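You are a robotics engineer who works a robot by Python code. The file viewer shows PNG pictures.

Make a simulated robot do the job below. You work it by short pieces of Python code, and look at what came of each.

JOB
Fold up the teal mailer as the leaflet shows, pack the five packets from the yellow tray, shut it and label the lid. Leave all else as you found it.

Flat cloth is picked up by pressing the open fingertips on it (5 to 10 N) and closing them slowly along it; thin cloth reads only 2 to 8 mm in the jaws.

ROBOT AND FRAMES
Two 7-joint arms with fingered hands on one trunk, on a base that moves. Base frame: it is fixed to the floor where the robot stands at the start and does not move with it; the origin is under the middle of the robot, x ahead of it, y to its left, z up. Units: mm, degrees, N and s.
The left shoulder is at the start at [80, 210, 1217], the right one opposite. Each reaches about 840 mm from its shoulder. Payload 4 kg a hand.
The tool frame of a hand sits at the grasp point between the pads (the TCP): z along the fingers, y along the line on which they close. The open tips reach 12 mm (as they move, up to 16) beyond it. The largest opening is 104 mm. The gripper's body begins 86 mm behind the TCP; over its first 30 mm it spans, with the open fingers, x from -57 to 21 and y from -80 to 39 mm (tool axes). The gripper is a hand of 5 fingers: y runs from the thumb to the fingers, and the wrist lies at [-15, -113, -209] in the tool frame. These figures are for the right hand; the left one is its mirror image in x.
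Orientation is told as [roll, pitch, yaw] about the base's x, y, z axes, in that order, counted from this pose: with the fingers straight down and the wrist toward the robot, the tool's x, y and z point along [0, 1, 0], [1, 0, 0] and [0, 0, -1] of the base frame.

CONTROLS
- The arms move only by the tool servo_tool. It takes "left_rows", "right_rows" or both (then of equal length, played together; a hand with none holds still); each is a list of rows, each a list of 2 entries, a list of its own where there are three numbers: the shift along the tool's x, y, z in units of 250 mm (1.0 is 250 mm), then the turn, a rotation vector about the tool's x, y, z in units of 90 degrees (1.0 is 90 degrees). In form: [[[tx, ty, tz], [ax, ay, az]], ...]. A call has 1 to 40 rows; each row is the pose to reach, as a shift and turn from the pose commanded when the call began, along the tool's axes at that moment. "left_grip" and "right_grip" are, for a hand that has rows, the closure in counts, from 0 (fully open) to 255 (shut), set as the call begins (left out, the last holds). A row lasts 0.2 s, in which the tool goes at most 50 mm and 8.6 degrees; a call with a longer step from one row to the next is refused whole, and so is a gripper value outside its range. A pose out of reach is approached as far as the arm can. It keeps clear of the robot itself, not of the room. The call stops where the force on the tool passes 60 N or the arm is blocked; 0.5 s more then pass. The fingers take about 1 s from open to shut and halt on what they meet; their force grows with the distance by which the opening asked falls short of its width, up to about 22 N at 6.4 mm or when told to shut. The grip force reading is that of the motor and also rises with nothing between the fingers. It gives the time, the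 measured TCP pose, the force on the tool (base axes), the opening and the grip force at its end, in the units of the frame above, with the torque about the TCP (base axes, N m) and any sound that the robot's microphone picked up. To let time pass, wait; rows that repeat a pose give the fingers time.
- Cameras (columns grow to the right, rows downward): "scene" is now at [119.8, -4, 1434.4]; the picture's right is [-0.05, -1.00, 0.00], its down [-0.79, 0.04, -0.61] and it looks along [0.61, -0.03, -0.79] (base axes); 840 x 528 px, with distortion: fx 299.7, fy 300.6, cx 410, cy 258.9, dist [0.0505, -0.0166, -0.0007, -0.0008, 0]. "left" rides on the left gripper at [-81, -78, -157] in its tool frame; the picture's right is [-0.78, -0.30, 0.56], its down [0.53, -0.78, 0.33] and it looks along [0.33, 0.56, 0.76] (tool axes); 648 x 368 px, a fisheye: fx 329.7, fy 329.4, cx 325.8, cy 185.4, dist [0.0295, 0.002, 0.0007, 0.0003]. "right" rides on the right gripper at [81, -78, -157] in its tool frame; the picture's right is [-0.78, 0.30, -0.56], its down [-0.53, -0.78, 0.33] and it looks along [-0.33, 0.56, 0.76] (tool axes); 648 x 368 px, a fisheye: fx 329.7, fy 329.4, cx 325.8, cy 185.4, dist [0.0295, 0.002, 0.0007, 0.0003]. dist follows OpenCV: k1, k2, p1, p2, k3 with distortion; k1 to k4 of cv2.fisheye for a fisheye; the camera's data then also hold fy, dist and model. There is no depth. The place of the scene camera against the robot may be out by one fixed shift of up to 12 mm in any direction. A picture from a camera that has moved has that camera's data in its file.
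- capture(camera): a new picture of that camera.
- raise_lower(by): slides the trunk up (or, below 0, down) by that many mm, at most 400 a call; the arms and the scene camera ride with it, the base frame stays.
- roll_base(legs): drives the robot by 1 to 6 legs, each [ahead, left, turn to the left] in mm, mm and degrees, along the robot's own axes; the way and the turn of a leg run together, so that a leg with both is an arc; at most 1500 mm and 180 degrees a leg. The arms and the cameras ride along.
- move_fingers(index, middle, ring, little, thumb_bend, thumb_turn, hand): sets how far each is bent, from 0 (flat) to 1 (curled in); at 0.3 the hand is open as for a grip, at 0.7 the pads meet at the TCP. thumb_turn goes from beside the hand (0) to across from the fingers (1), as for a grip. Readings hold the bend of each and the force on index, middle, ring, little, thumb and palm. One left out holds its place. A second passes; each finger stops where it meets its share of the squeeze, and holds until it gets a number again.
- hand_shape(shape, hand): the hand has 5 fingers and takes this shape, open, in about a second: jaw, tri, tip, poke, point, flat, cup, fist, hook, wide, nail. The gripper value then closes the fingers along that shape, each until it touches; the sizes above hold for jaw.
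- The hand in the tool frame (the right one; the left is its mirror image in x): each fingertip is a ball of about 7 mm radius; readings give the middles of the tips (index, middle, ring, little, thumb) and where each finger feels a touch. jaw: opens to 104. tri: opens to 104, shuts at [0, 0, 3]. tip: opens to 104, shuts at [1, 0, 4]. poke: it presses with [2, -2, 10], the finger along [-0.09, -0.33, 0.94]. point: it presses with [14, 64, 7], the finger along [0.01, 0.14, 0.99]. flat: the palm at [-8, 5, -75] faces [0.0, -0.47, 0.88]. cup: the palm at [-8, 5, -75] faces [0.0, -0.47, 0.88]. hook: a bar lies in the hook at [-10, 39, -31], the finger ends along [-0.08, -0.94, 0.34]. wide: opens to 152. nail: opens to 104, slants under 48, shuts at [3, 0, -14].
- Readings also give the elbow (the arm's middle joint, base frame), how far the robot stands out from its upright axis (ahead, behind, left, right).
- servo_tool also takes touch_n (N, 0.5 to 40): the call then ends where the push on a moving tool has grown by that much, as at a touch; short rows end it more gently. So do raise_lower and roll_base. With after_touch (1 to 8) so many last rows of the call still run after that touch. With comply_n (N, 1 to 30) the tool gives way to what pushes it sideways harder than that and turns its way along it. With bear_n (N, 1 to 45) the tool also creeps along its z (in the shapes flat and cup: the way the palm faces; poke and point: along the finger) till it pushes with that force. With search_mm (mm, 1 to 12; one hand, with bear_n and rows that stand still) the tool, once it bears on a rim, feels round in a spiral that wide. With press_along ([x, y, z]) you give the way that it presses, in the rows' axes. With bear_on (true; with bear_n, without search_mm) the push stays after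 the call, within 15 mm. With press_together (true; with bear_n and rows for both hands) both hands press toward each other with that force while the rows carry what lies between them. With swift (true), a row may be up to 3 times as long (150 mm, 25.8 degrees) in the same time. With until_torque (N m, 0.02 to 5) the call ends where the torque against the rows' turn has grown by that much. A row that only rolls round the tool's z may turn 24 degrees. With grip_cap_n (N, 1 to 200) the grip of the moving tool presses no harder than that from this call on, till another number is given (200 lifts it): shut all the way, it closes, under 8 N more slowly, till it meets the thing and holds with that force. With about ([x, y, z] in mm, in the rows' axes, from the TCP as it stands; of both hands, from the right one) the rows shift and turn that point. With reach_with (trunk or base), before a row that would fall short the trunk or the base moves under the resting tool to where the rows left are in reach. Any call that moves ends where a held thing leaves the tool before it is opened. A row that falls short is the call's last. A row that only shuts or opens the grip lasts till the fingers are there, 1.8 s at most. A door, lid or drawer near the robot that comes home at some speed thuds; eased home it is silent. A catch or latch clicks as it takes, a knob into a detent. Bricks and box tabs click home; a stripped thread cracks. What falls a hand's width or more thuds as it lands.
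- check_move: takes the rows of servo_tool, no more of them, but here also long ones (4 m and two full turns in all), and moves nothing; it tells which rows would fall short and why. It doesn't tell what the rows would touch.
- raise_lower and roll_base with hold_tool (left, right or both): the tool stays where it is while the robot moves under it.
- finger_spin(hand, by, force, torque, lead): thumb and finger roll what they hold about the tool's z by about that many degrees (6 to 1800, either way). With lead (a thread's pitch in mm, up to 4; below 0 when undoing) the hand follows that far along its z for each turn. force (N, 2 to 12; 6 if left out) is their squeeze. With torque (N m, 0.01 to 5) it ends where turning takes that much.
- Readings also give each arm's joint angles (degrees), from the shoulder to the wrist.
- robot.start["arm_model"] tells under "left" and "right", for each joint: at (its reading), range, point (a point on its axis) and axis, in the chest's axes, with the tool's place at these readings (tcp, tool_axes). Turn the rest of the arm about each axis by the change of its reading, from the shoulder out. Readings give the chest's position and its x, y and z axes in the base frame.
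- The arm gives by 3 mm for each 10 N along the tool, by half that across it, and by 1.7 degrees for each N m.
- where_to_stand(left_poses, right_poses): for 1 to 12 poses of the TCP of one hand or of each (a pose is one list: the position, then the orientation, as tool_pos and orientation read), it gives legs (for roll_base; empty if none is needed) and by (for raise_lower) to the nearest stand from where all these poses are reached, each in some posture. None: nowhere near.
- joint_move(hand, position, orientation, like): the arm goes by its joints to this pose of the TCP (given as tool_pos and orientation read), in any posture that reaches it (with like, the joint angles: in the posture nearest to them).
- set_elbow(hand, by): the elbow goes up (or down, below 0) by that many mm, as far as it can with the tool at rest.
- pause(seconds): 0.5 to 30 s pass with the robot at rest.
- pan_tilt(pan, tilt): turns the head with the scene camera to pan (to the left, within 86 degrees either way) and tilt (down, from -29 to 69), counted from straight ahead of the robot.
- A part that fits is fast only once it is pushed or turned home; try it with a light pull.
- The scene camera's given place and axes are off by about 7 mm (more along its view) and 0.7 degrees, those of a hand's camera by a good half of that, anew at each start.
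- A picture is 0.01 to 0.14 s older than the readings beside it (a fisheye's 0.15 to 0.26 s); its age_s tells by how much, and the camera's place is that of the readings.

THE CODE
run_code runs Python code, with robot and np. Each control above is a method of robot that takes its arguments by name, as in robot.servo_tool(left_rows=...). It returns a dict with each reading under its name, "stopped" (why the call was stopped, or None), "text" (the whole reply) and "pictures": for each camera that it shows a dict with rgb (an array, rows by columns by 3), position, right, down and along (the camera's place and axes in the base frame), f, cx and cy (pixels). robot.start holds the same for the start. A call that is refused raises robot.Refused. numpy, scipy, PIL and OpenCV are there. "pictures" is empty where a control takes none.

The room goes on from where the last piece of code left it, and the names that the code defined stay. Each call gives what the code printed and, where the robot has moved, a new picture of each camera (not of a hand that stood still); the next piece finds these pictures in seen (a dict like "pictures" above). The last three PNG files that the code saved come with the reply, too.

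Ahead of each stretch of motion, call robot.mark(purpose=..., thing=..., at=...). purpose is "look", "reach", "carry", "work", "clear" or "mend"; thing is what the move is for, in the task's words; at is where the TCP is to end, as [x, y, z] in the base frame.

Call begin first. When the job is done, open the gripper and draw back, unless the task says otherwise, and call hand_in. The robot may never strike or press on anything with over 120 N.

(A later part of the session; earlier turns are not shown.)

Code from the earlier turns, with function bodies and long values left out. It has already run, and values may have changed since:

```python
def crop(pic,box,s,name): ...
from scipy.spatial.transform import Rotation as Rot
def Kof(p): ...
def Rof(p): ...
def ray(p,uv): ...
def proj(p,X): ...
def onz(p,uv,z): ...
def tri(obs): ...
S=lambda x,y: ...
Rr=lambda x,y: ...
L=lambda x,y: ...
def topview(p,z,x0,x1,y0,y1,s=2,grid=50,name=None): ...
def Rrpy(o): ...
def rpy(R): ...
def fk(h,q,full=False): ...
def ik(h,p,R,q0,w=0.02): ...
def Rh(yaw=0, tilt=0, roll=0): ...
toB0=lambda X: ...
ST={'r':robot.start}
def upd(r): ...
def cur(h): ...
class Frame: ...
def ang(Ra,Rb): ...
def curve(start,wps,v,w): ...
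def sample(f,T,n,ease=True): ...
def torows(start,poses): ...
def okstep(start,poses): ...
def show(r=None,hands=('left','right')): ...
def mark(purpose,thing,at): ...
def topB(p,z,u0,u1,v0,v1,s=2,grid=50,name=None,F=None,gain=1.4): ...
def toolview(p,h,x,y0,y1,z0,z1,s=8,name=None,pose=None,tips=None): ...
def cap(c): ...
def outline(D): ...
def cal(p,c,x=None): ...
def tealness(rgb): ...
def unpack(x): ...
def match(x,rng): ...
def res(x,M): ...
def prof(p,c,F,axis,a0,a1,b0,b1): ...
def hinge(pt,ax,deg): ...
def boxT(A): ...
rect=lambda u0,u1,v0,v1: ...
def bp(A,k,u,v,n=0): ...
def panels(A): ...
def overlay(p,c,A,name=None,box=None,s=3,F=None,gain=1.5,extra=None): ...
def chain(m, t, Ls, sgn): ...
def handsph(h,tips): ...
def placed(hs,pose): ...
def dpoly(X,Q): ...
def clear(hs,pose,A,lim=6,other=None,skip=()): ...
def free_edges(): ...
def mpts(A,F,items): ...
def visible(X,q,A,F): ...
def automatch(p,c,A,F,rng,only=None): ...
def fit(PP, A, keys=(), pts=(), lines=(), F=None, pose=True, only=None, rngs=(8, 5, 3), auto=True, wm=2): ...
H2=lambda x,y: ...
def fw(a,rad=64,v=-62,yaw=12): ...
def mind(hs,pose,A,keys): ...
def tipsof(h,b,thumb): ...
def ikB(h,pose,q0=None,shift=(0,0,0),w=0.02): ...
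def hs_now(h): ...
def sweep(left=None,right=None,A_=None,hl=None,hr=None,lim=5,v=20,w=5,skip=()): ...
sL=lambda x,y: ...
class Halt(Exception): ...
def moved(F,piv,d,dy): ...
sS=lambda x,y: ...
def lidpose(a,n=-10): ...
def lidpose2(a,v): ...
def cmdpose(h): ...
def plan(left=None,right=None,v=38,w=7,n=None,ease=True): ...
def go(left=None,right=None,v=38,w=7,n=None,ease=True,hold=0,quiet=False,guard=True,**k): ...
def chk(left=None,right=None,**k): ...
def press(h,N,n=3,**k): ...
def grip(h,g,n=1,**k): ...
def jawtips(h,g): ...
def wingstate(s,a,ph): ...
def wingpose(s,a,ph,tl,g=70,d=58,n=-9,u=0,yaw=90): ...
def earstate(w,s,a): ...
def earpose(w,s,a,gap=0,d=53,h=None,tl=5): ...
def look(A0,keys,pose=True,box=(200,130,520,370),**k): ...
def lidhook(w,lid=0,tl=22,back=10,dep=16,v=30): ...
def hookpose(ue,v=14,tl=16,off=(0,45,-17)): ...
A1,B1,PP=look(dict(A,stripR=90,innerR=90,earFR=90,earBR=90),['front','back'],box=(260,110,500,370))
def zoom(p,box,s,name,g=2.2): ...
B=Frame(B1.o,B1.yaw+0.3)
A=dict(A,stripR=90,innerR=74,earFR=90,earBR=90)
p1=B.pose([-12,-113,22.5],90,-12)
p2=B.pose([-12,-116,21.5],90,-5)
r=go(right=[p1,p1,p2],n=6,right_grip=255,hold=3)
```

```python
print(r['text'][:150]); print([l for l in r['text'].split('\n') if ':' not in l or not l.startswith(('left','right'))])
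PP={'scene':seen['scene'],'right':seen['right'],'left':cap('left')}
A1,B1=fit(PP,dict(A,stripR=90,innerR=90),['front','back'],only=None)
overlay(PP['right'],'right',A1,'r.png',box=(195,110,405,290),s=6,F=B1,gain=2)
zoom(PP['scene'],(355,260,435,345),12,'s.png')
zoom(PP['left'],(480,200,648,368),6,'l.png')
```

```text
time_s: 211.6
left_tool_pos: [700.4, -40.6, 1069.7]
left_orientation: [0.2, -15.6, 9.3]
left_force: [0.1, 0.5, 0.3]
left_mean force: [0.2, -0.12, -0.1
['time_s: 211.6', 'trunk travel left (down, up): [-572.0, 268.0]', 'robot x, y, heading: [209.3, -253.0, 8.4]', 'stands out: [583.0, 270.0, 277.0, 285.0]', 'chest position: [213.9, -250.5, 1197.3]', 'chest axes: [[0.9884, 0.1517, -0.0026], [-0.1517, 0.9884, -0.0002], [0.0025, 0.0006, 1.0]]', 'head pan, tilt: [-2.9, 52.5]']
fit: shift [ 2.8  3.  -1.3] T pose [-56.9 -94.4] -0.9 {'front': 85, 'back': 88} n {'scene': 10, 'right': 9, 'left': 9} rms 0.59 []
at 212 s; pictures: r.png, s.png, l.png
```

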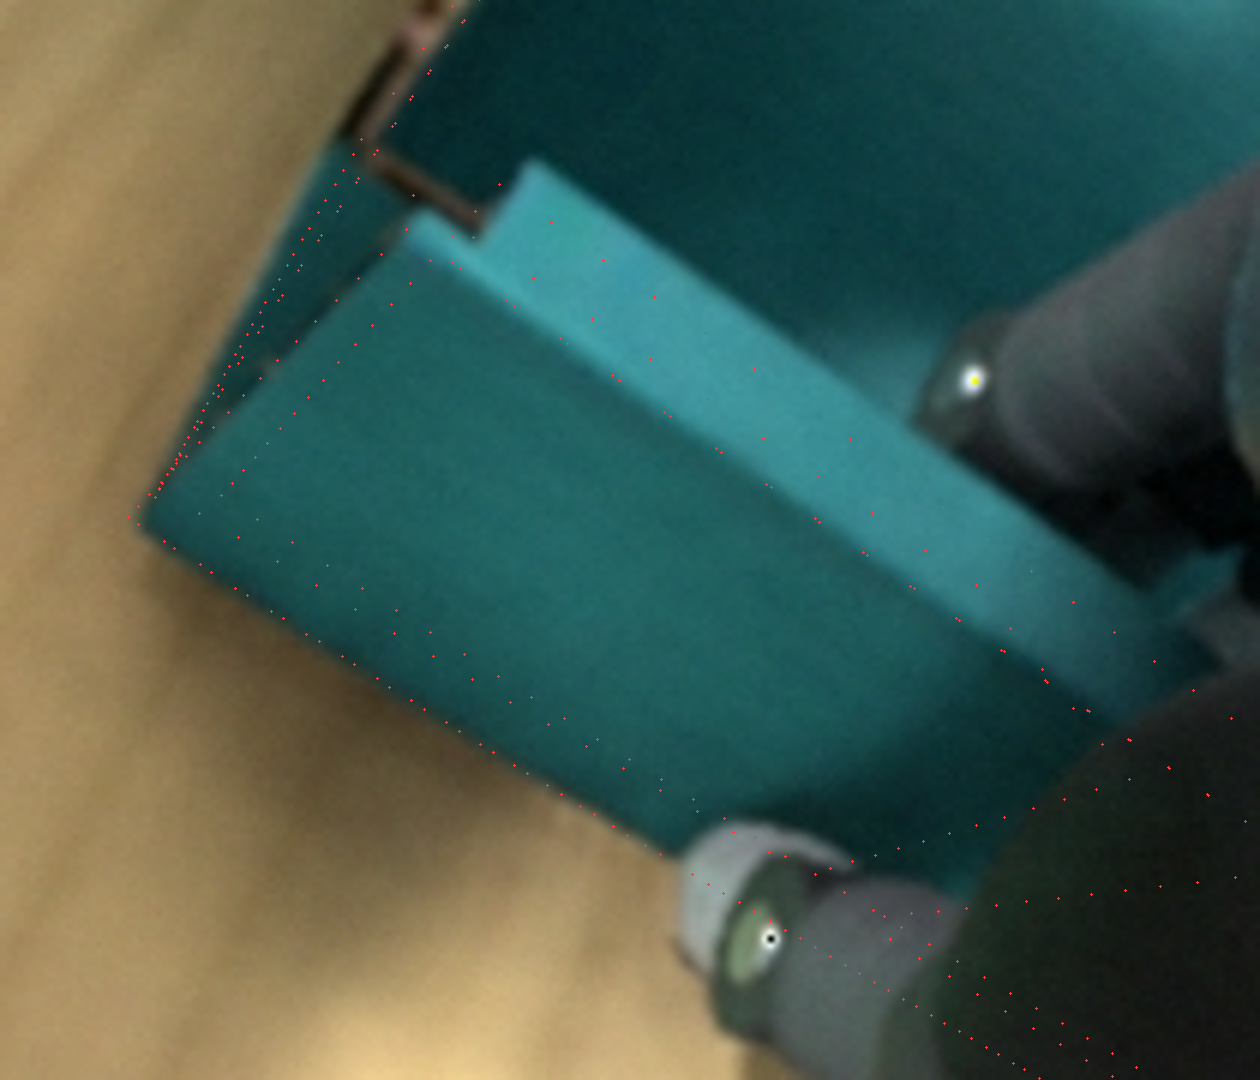

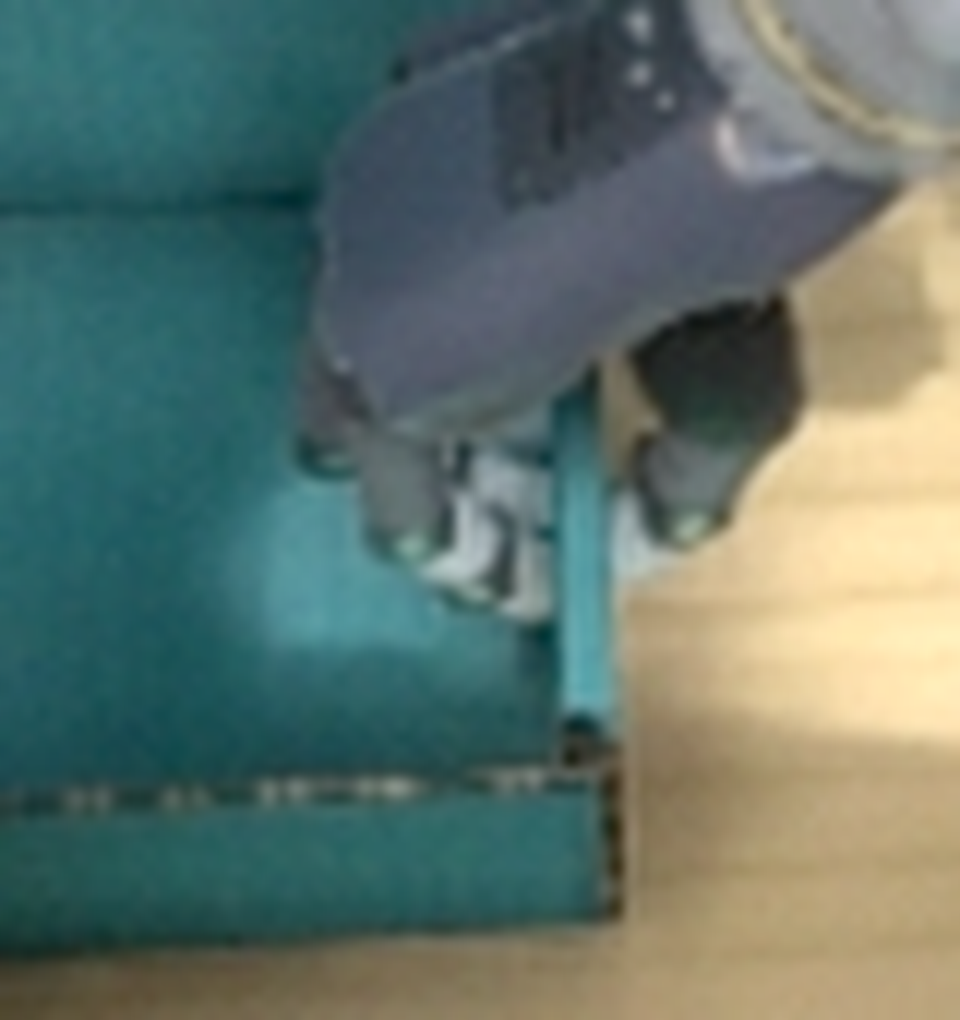

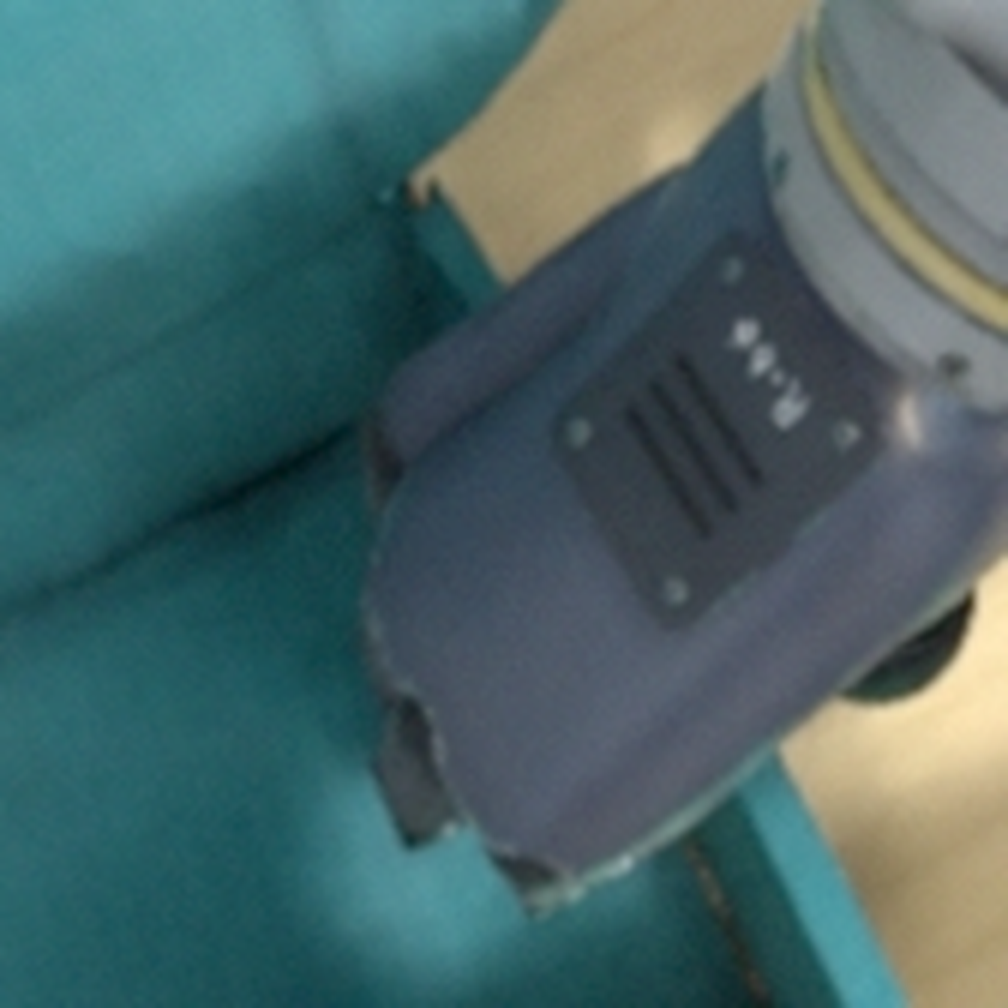

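```python
B=B1
def sounds(r): print('SOUND:',[l for l in r['text'].split('\n') if any(k in l.lower() for k in('sound','click','heard','thud'))],{k:v for k,v in r.items() if 'sound' in k or 'hear' in k})
p,R=cur('right'); mark('work','right inner wall of the mailer',p+[0,0,-4])
rows=[[[0,0,0],[0,0,0]]]*3+[[[0,0,0],[a/90,0,0]] for a in (1.5,3,4.5,5,5,5)]
Rt=R@Rot.from_rotvec([np.radians(5),0,0]).as_matrix(); print('finger dz',(Rt@[0,12,0]-R@[0,12,0])[2])
if (Rt@[0,12,0]-R@[0,12,0])[2]>0: rows=[[s,[-a[0],0,0]] for s,a in rows]
r=upd(robot.servo_tool(right_rows=rows,bear_n=20)); show(r,['right']); sounds(r)
```

```text
finger dz -1.0374116439527248
t 213.6 stopped: None
right B [ -12.  -118.4   18.4] rpyB [-0.6  9.3 91.6] F [-5.   0.6 20.9] gap 12.4 ff [14.8, 2.4, 4.3, 0.0, 22.0, 0.1]
   idx [ -19.3 -107.5   13.4] mid [  -1.7 -105.1   15.8] thumb [ -13.2 -125.7   18.5] q [-12.  30. -10.  79.  31. -97. -62.]
  >> right_touch: [[6.9, 8.4, 4.4], [-10.7, 6.9, 2.1], [-28.4, 7.0, 1.1], -, [1.3, -1.6, 0.6]]
SOUND: [] {}
at 214 s; pictures: scene, right
```

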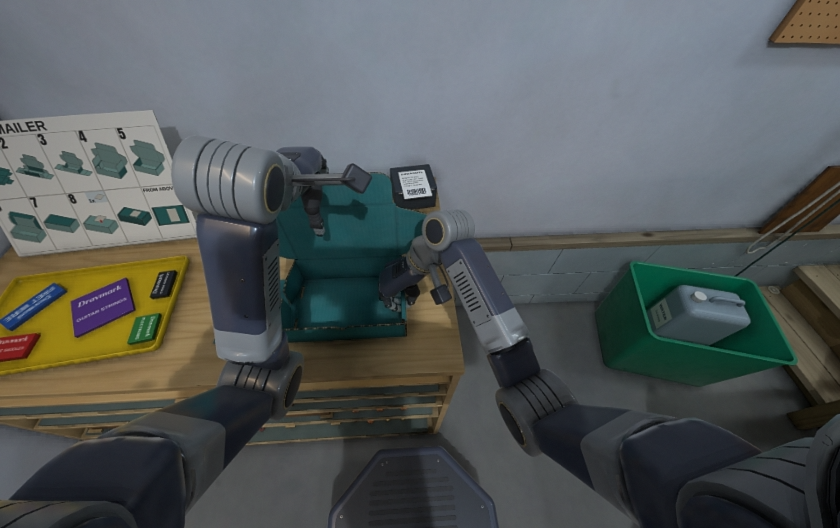

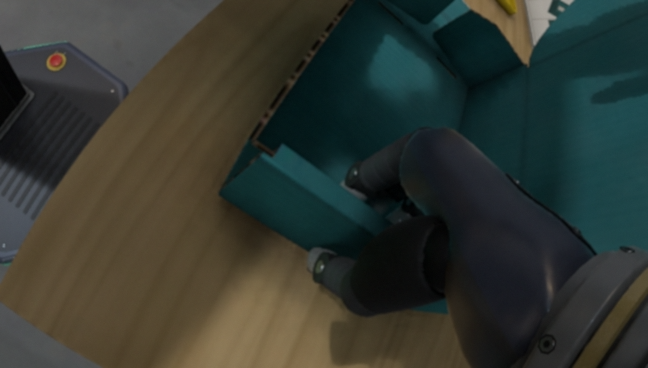

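```python
print(r['text'])
PP2={'scene':seen['scene'],'right':seen['right'],'left':cap('left')}
A1,B1=fit(PP2,dict(A,stripR=90,innerR=90),['front','back'],only=None)
overlay(PP2['right'],'right',A1,'r.png',box=(195,110,405,290),s=6,F=B1,gain=2)
zoom(PP2['left'],(480,200,648,368),6,'l.png')
```

```text
time_s: 213.6
left_tool_pos: [699.8, -39.1, 1071.1]
left_orientation: [0.2, -15.7, 9.4]
left_force: [-0.1, 0.2, 1.1]
left_mean force: [0.53, -0.39, 0.18]
left_torque: [0.01, -0.01, 0.01]
left_finger_gap: 88.3
left_grasp_force: 0.0
left_shape: jaw
left_bend: [0.35, 0.35, 0.35, 0.36, 0.37, 0.98]
left_finger forces: [0.2, 0.1, 0.0, 0.0, 0.0, 0.0]
left_fingertips: [[-5.1, 52.2, 3.9], [11.0, 52.6, 4.0], [26.8, 53.0, 0.6], [42.6, 52.2, -16.6], [-1.5, -52.1, 2.5]]
left_joint angles: [-2.2, 41.5, -12.9, 116.7, -5.0, -106.3, 12.9]
left_elbow: [439.7, -7.1, 961.9]
right_tool_pos: [659.1, -181.3, 818.4]
right_orientation: [-0.6, 9.3, 99.2]
right_force: [-5.0, -0.1, 20.9]
right_mean force: [-2.95, -0.75, 21.6]
right_torque: [0.15, 0.01, 0.08]
right_finger_gap: 12.4
right_grasp_force: 22.2
right_shape: jaw
right_bend: [0.68, 0.68, 0.67, 0.68, 0.68, 1.0]
right_finger forces: [14.8, 2.4, 4.3, 0.0, 22.0, 0.1]
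right_fingertips: [[7.1, 11.8, 3.1], [-10.6, 13.3, 0.6], [-27.8, 12.6, 0.0], [-43.2, 12.5, -12.0], [1.5, -7.1, 1.0]]
right_touch: [[6.9, 8.4, 4.4], [-10.7, 6.9, 2.1], [-28.4, 7.0, 1.1], -, [1.3, -1.6, 0.6]]
right_joint angles: [-11.9, 30.0, -10.1, 79.4, 30.9, -96.6, -62.5]
right_elbow: [447.9, -401.2, 927.9]
right joints allow a turn about the tool's z of: [230.0, -130.0]
trunk travel left (down, up): [-572.0, 268.0]
robot x, y, heading: [209.3, -253.0, 8.4]
stands out: [582.0, 270.0, 277.0, 286.0]
chest position: [210.3, -249.5, 1197.1]
chest axes: [[0.9884, 0.1517, -0.0003], [-0.1517, 0.9884, -0.0002], [0.0002, 0.0002, 1.0]]
head pan, tilt: [-2.9, 52.5]
fit: shift [-2.6 -0.6  0. ] T pose [-59.5 -95. ] -0.9 {'front': 85, 'back': 87} n {'scene': 9, 'right': 7, 'left': 13} rms 0.42 []
at 214 s; pictures: r.png, l.png
```

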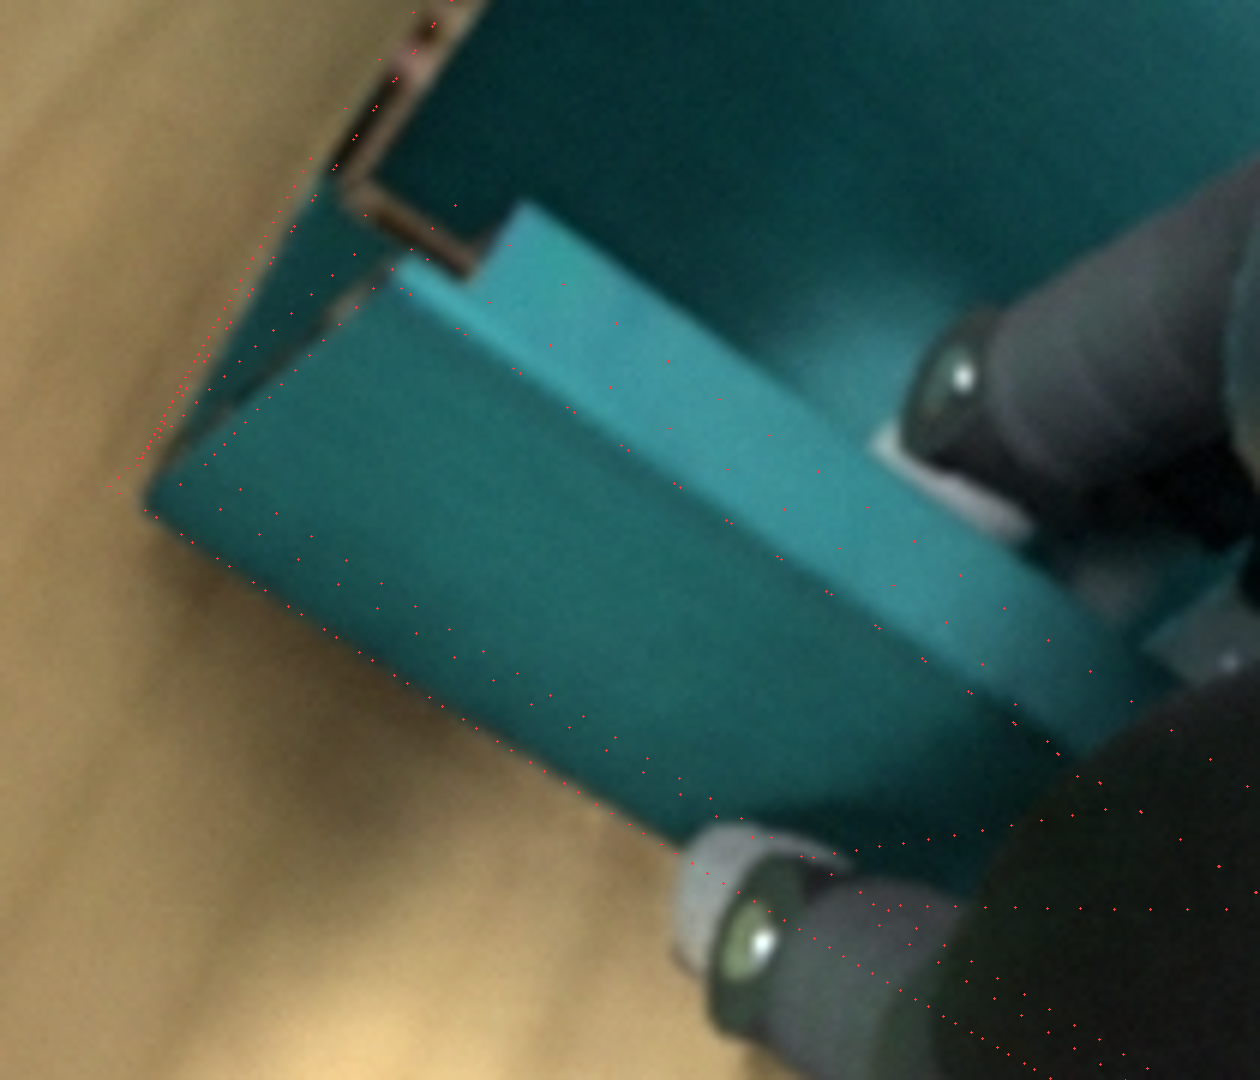

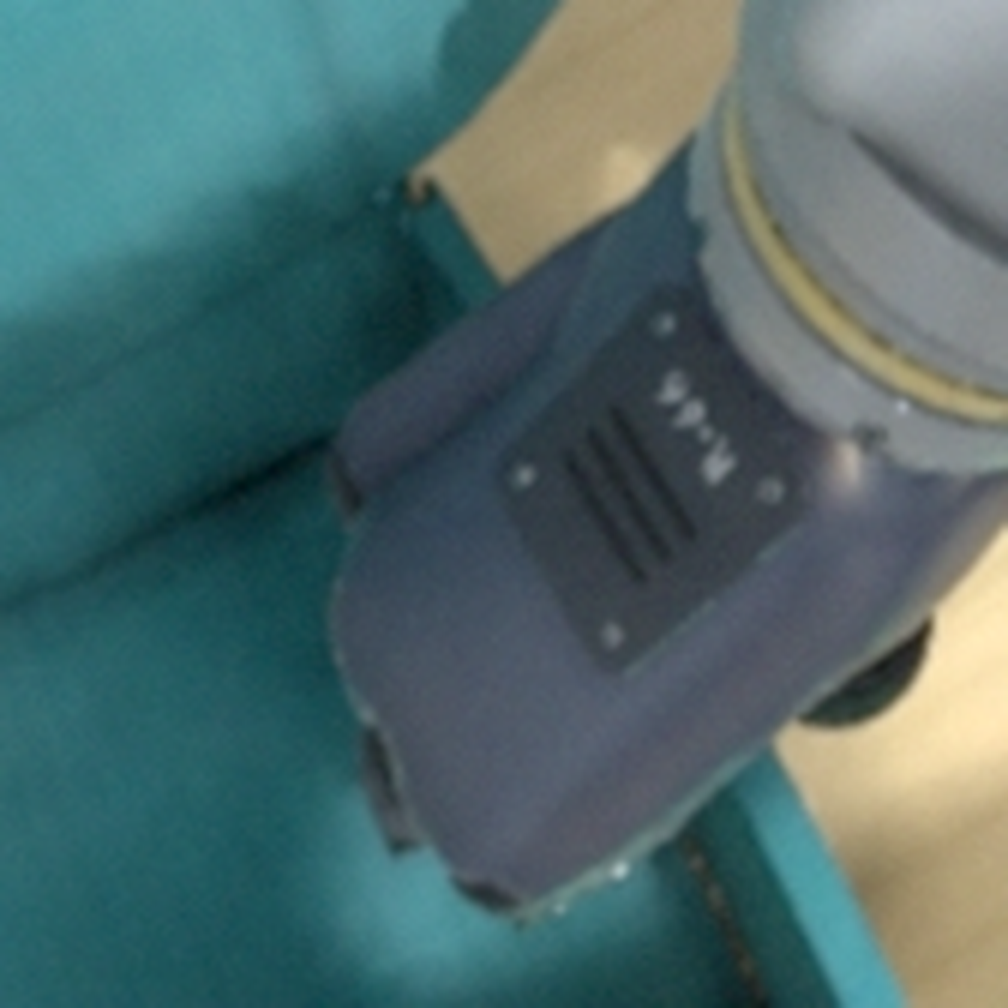

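```python
for nm,P_,Bx in (('after',PP2,B1),('before',PP,B)):
    q=cal(P_['left'],'left'); print(nm,'cam',Bx.l(q['position']).round())
    for px in ((690,840),(725,920),(765,1000)):
        uv=np.array([480+px[0]/6-.5,200+px[1]/6-.5]); print(Bx.l(onz(q,uv,Bx.w([0,0,2.7])[2])).round(1))
    for px in ((740,795),(850,1000),(780,745),(925,1000)):
        uv=np.array([480+px[0]/6-.5,200+px[1]/6-.5]); print('top',Bx.l(onz(q,uv,Bx.w([0,0,77.7])[2])).round(1))
zoom(PP2['left'],(575,315,648,368),16,'l.png',g=3)
zoom(PP['left'],(575,315,648,368),16,'l0.png',g=3)
zoom(PP2['scene'],(375,285,420,335),22,'s.png',g=2.4)
```

```text
after cam [-66. -69. 399.]
[[ -25.  -114.3    2.7]]
[[ -40.8 -113.9    2.7]]
[[ -56.9 -114.5    2.7]]
top [[ -30.6 -115.    77.7]]
top [[ -64.6 -116.6   77.7]]
top [[ -27.2 -123.4   77.7]]
top [[ -70.1 -126.    77.7]]
before cam [-67. -70. 399.]
[[ -27.3 -115.1    2.7]]
[[ -43.1 -114.7    2.7]]
[[ -59.2 -115.3    2.7]]
top [[ -32.8 -115.9   77.7]]
top [[ -66.8 -117.4   77.7]]
top [[ -29.5 -124.3   77.7]]
top [[ -72.2 -126.9   77.7]]
at 214 s; pictures: l.png, l0.png, s.png
```

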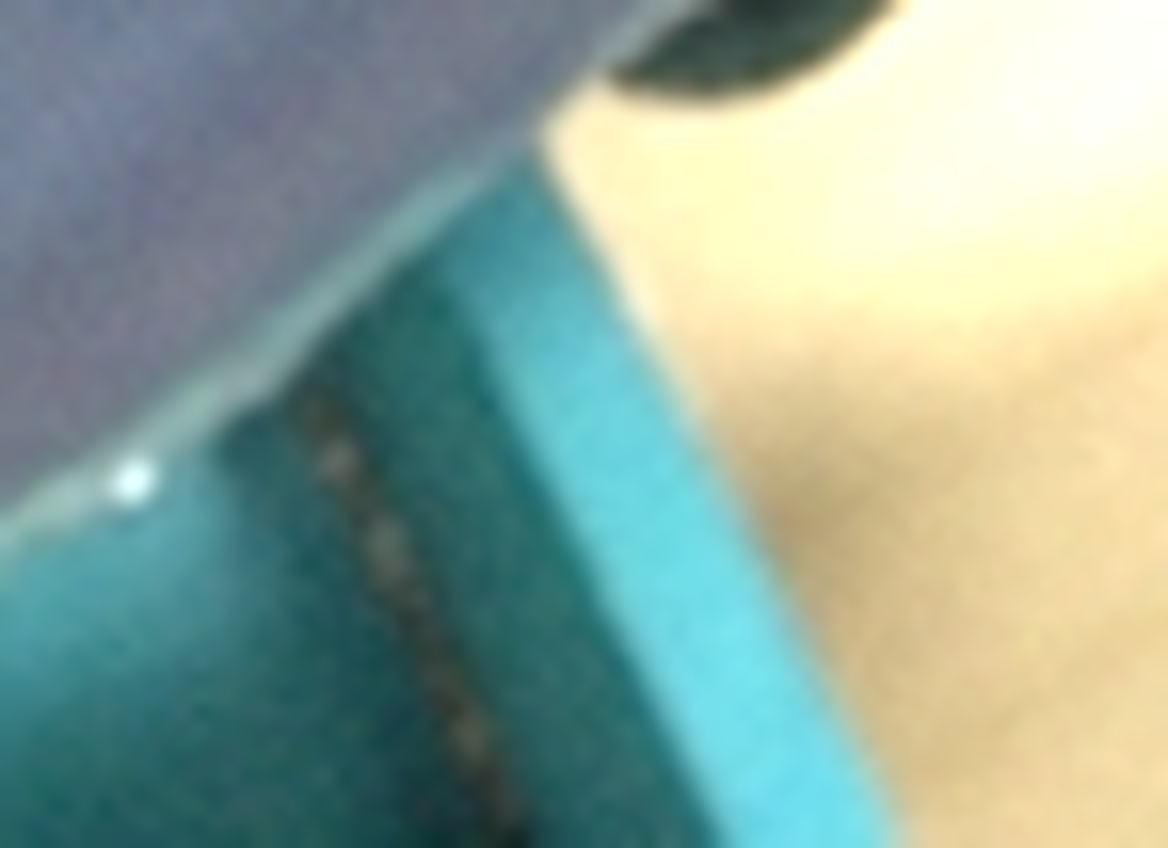

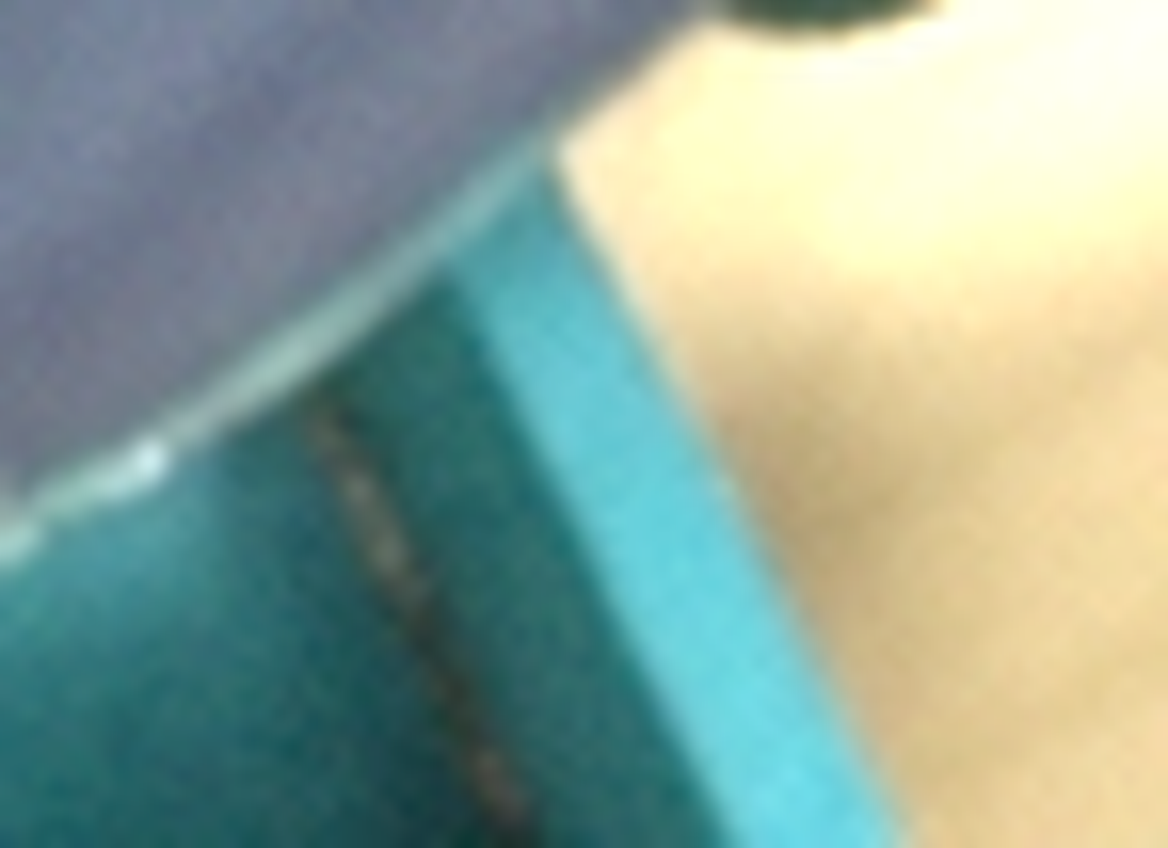

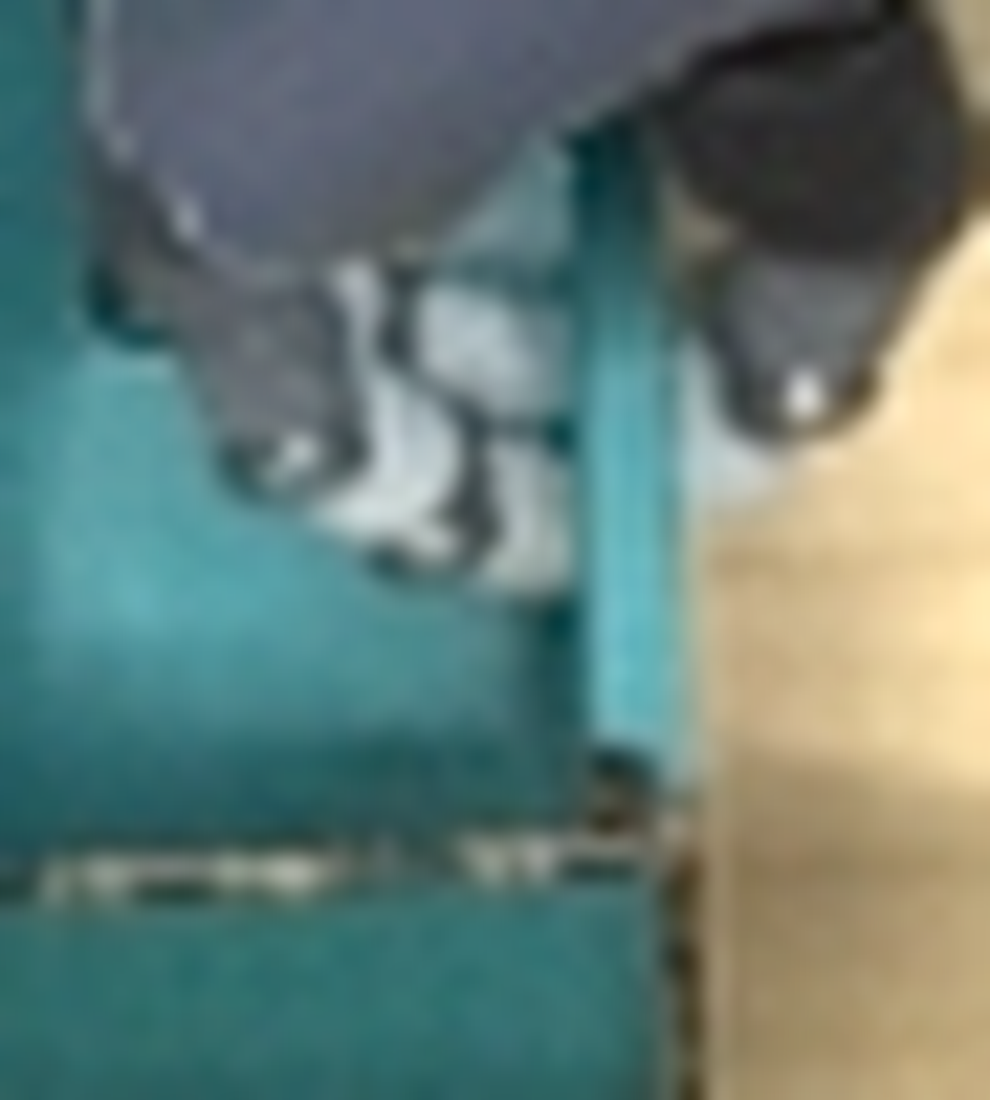

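```python
B=B1
pz=B.pose([-12,-119.5,26],90,-3); mark('clear','right inner wall of the mailer',pz[0])
r=go(right=[pz],n=3,right_grip=175,hold=1); sounds(r)
PP3={'scene':cap('scene'),'right':cap('right'),'left':cap('left')}
zoom(PP3['left'],(575,315,648,368),16,'l.png',g=3)
zoom(PP3['right'],(195,110,405,290),6,'r.png')
zoom(PP3['scene'],(365,270,435,345),14,'s.png')
```

```text
t 214.9 stopped: None
right B [ -14.9 -120.4   24.9] rpyB [ 0.5  3.6 89.6] F [0.5 0.3 0.3] gap 32.8 ff [0.0, 0.0, 0.1, 0.0, 0.0, 0.0]
   idx [-21.  -97.7  19.9] mid [ -4.1 -98.1  19.6] thumb [ -15.  -144.7   22.6] q [-10.  28.  -7.  82.  35. -96. -63.]
SOUND: [] {}
at 215 s; pictures: scene, right, l.png, r.png, s.png
```

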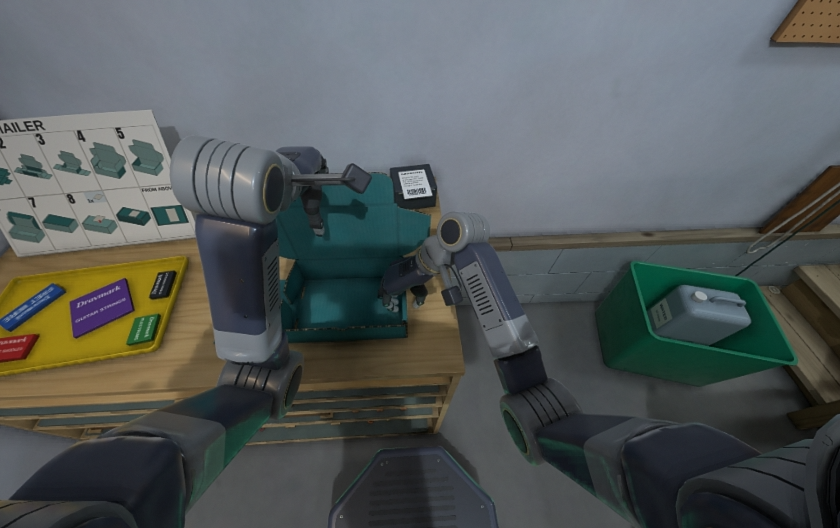

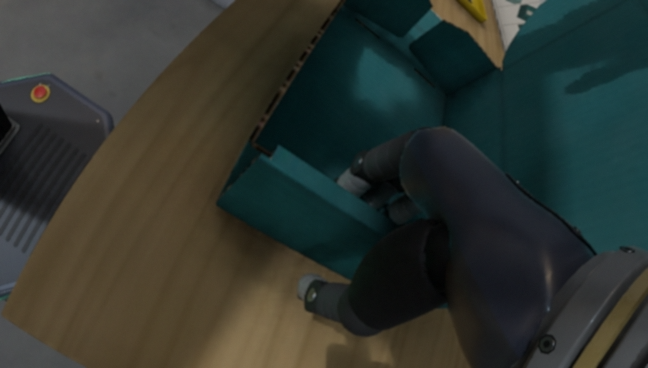

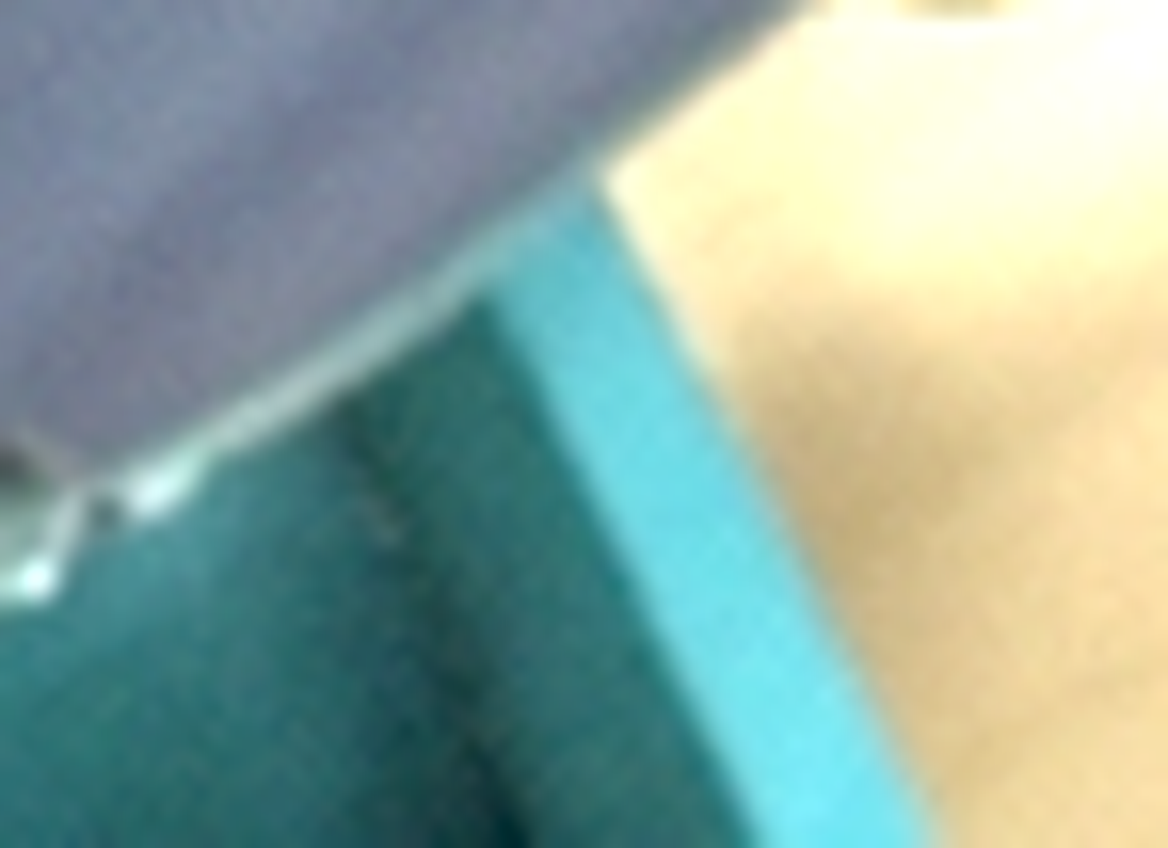

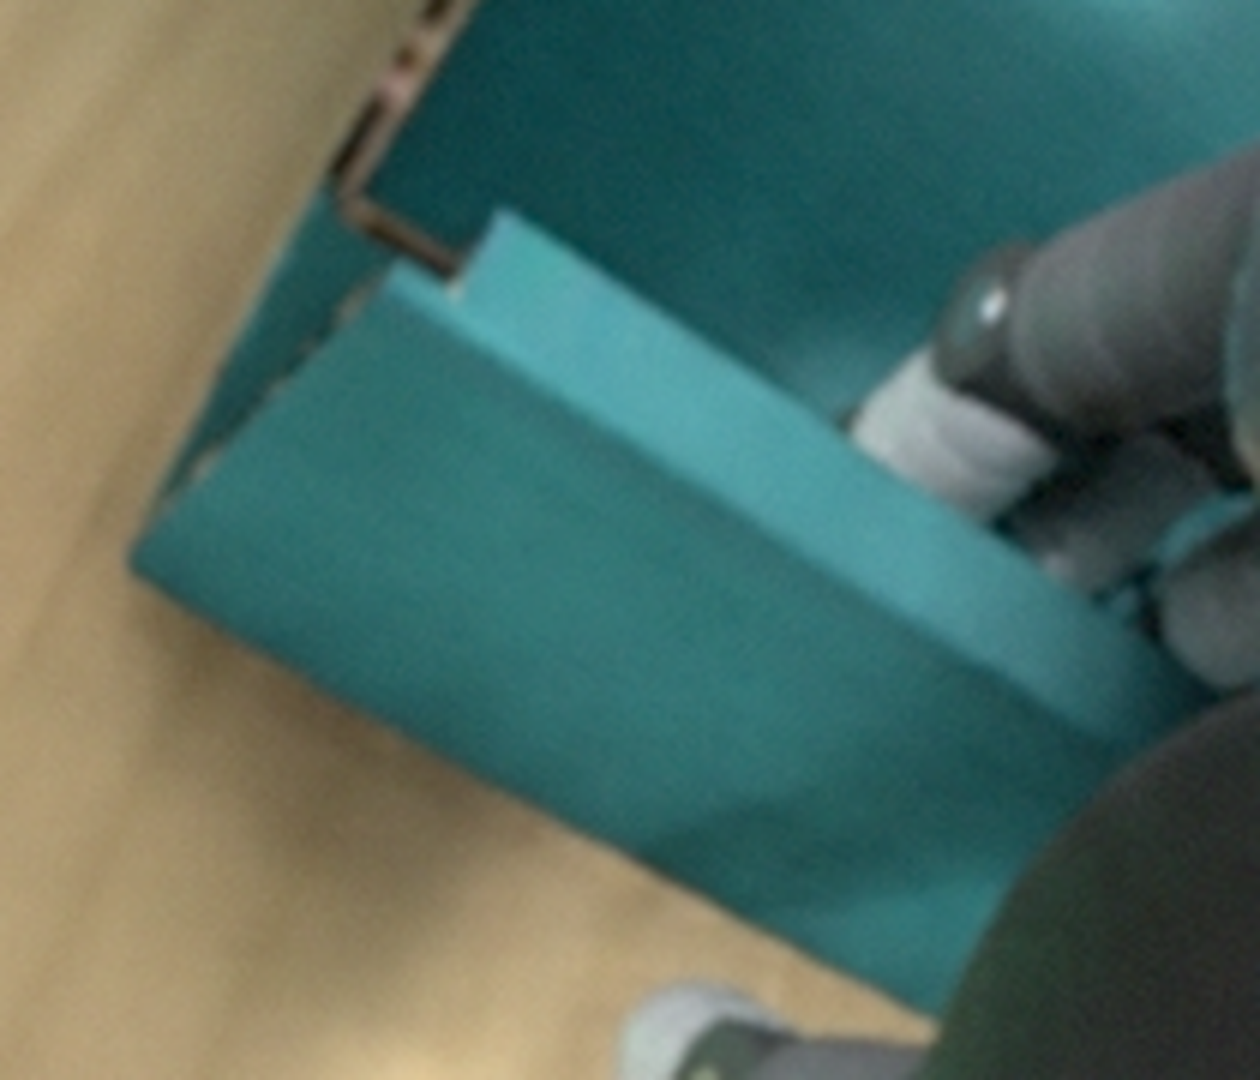

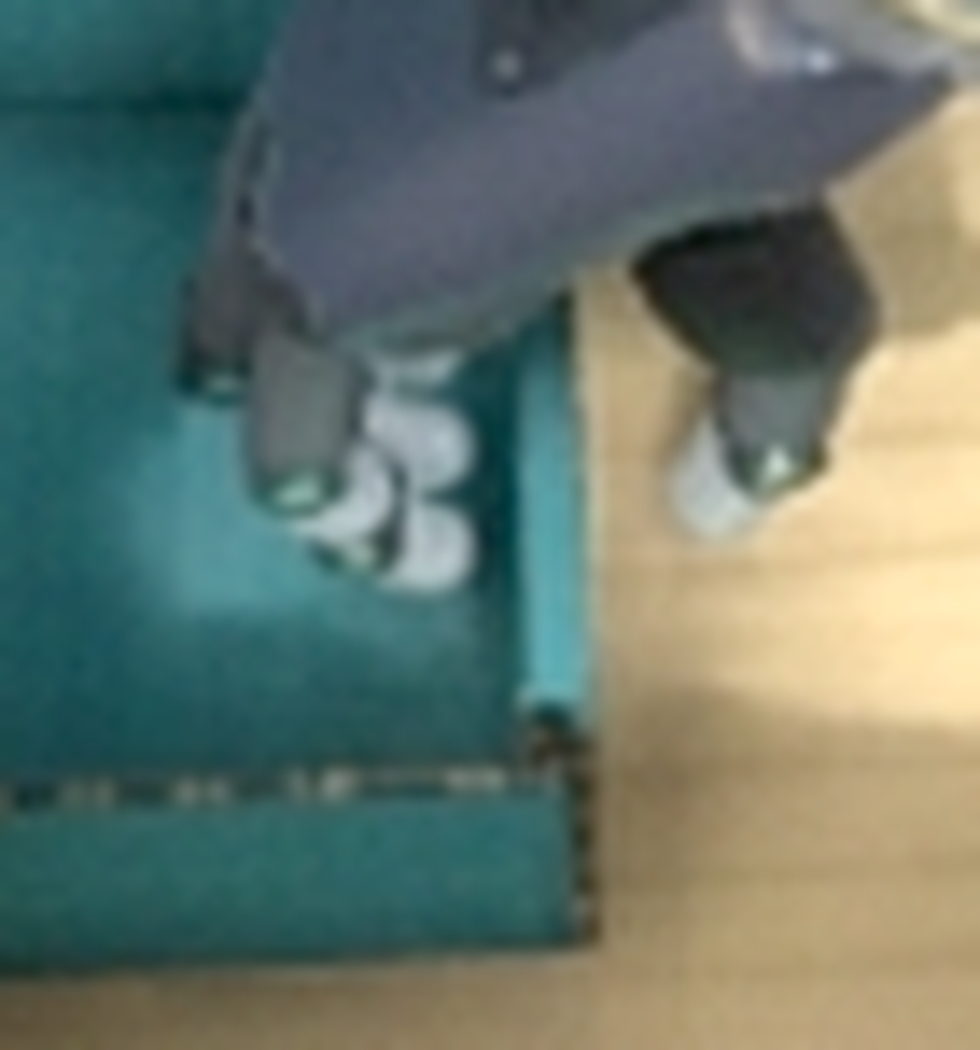

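```python
up=B.pose([-12,-120,100],90,0); on=B.pose([-9,-123.5,92],90,0)
mark('reach','top of the right inner wall',on[0])
r=go(right=[B.pose([-14,-119.5,60],90,-1),up],v=30,quiet=True); sounds(r)
r=go(right=[up,on],n=3,right_grip=255,quiet=True); sounds(r)
mark('work','top of the right inner wall',B.w([-9,-123.5,87]))
r=press('right',28,n=6); sounds(r)
```

```text
SOUND: [] {}
SOUND: [] {}
t 218.8 stopped: None
right B [ -10.5 -124.    86.7] rpyB [-0.7 -0.8 89.9] F [-0.7 -0.3 27.6] gap 0.0 ff [0.0, 12.2, 0.1, 0.0, 30.9, 0.1]
   idx [ -16.  -123.8   82.9] mid [   0.2 -118.8   84.9] thumb [  -7.7 -126.7   84.9] q [  -9.   32.   -6.   87.   40. -103.  -60.]
  >> right_touch: [-, [-6.8, 1.9, 4.6], -, -, [-1.2, -3.2, 5.9]]
  >> heard: click, click
SOUND: ['heard: click, click'] {'heard': 'click, click'}
at 219 s; pictures: scene, right
```

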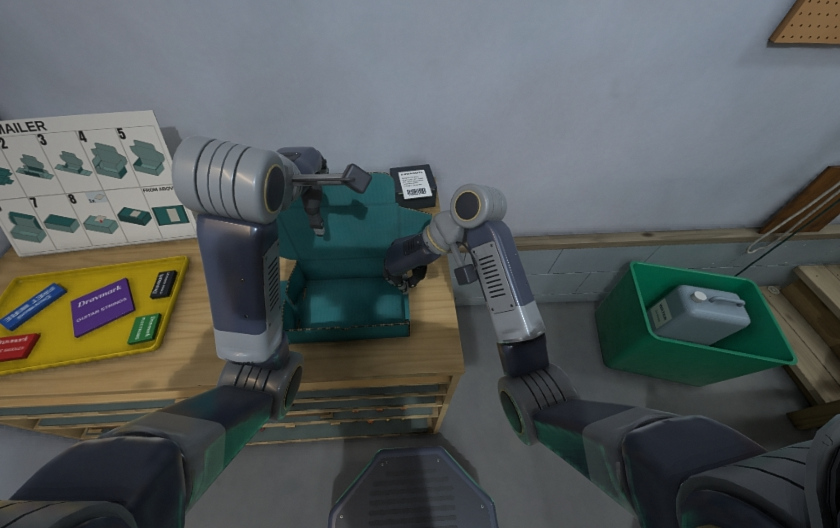

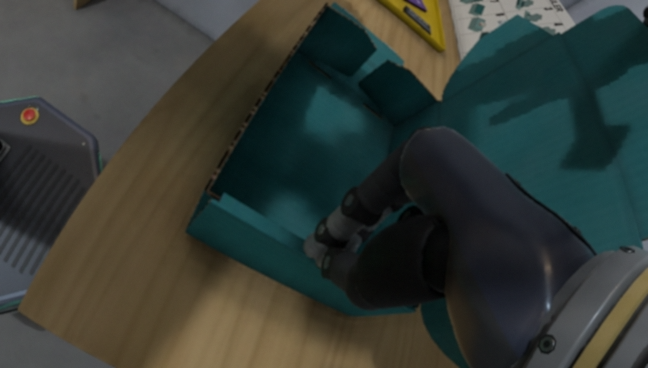

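```python
A=dict(A,stripR=90,innerR=90,earFR=90,earBR=90,front=85,back=87,lid=3)
PP={'scene':seen['scene'],'right':seen['right'],'left':cap('left')}
A,B=fit(PP,A,['front','back','lid','earFL','earBL'])
overlay(PP['scene'],'scene',A,'s.png',box=(200,110,500,370),s=4)
pl,Rl=cur('left'); pr,Rr=cur('right')
WL=[(pl+B.R@[6,4,38],Rl),B.pose([10,60,315],-15,18),B.pose([-25,110,262],-45,25)]
WR=[(pr+[0,0,25],Rr),B.pose([-30,-110,128],68,0),B.pose([-55,-85,135],40,2)]
sweep(left=WL,right=WR); chk(left=WL,right=WR)
print(B.l(ST['r']['chest position']))
sh=(-4,225,0)
hp=handsph('right',jawtips('right',3))
for nm,h,p in (('pinch','right',B.pose([-86,-10,48],0,4)),('wait','right',WR[-1])):
    print(nm,*ikB(h,p,shift=sh))
q=np.array([14,29,9,76,46,-102,-82.])
for k in [(42,0,45,56,-10,83),(70,0,42,56,-9,87),(90,0,40,54,-9,90),(90,35,42,53,-9,90),(90,72,40,52,-9,90),(90,110,27,48,-9,90)]:
    p=wingpose('L',k[0],k[1],k[2],70,k[3],k[4],u=-3,yaw=k[5]); q,e=ikB('left',p,q,shift=sh)
    print(k,np.round(B.l(p[0])),np.round(q),round(float(e),1),clear(handsph('left',jawtips('left',70)),p,dict(wingstate('L',k[0],k[1]),front=85,back=87),other=(hp,B.pose([-86,-10,48],0,4))))
```

```text
fit: shift [-0.3 -4.4  1. ] T pose [-59.9 -99.4] 0.1 {'front': 81, 'back': 86, 'lid': 4, 'earFL': 74, 'earBL': 83} n {'scene': 9, 'right': 23, 'left': 7} rms 0.38 []
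{'l:other': (137, '1/12', 'other:cam-wrist'), 'r:sideR:index3': (3, '1/12'), 'r:sideR:thumb3': (4, '1/12'), 'r:stripR:index3': (2, '1/12'), 'r:stripR:middle3': (5, '1/12'), 'r:stripR:thumb3': (4, '1/12'), 'r:innerR:index3': (3, '1/12'), 'r:innerR:middle3': (5, '1/12'), 'r:other': (137, '1/12', 'other:wrist-cam')}
10 rows: every row is in reach
[-464.9 -115.4  397.3]
pinch [ -7.8 -10.5 -13.5 124.7 -16.1 -75.7  18.9] 0.023101033834678163
wait [   6.7   18.3   11.   119.1   31.  -111.1  -39.5] 0.0048340564069648964
(42, 0, 45, 56, -10, 83) [-18. 266.  61.] [  14.   24.   18.   66.   73. -113.  -95.] 0.0 {'innerL:ring2': -7, 'innerL:little3': 5, 'innerL:middle2': -5, 'innerL:middle3': -8, 'innerL:index2': -9, 'innerL:ring3': -6, 'innerL:index3': -8, 'other:index3-palm': 217}
(70, 0, 42, 56, -9, 87) [-16. 215. 104.] [   7.   25.   15.   75.   75. -110.  -84.] 0.0 {'innerL:ring2': -2, 'innerL:middle2': -8, 'innerL:middle3': -8, 'innerL:index2': -2, 'innerL:ring3': -1, 'innerL:index3': -2, 'other:index3-palm': 165}
(90, 0, 40, 54, -9, 90) [-14. 169. 115.] [   1.   26.   13.   77.   74. -106.  -81.] 0.0 {'innerL:ring2': 3, 'innerL:middle2': -3, 'innerL:middle3': -2, 'innerL:index2': 4, 'innerL:ring3': 3, 'innerL:index3': 2, 'other:index3-palm': 122}
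(90, 35, 42, 53, -9, 90) [-14. 135. 108.] [  -3.   24.   12.   76.   76. -101.  -82.] 0.0 {'innerL:index3': 2, 'innerL:middle3': 1, 'innerL:ring3': 5, 'other:index3-palm': 90}
(90, 72, 40, 52, -9, 90) [-14. 110.  84.] [ -6.  23.  10.  75.  74. -96. -84.] 0.0 {'innerL:index3': 1, 'innerL:middle3': 1, 'innerL:ring3': 5, 'other:index3-palm': 65}
(90, 110, 27, 48, -9, 90) [-14. 111.  59.] [ -6.  24.   6.  78.  62. -95. -80.] 0.0 {'innerL:index3': 0, 'innerL:middle3': 1, 'innerL:ring3': 5, 'other:index2-palm': 63}
at 219 s; pictures: scene, s.png
```

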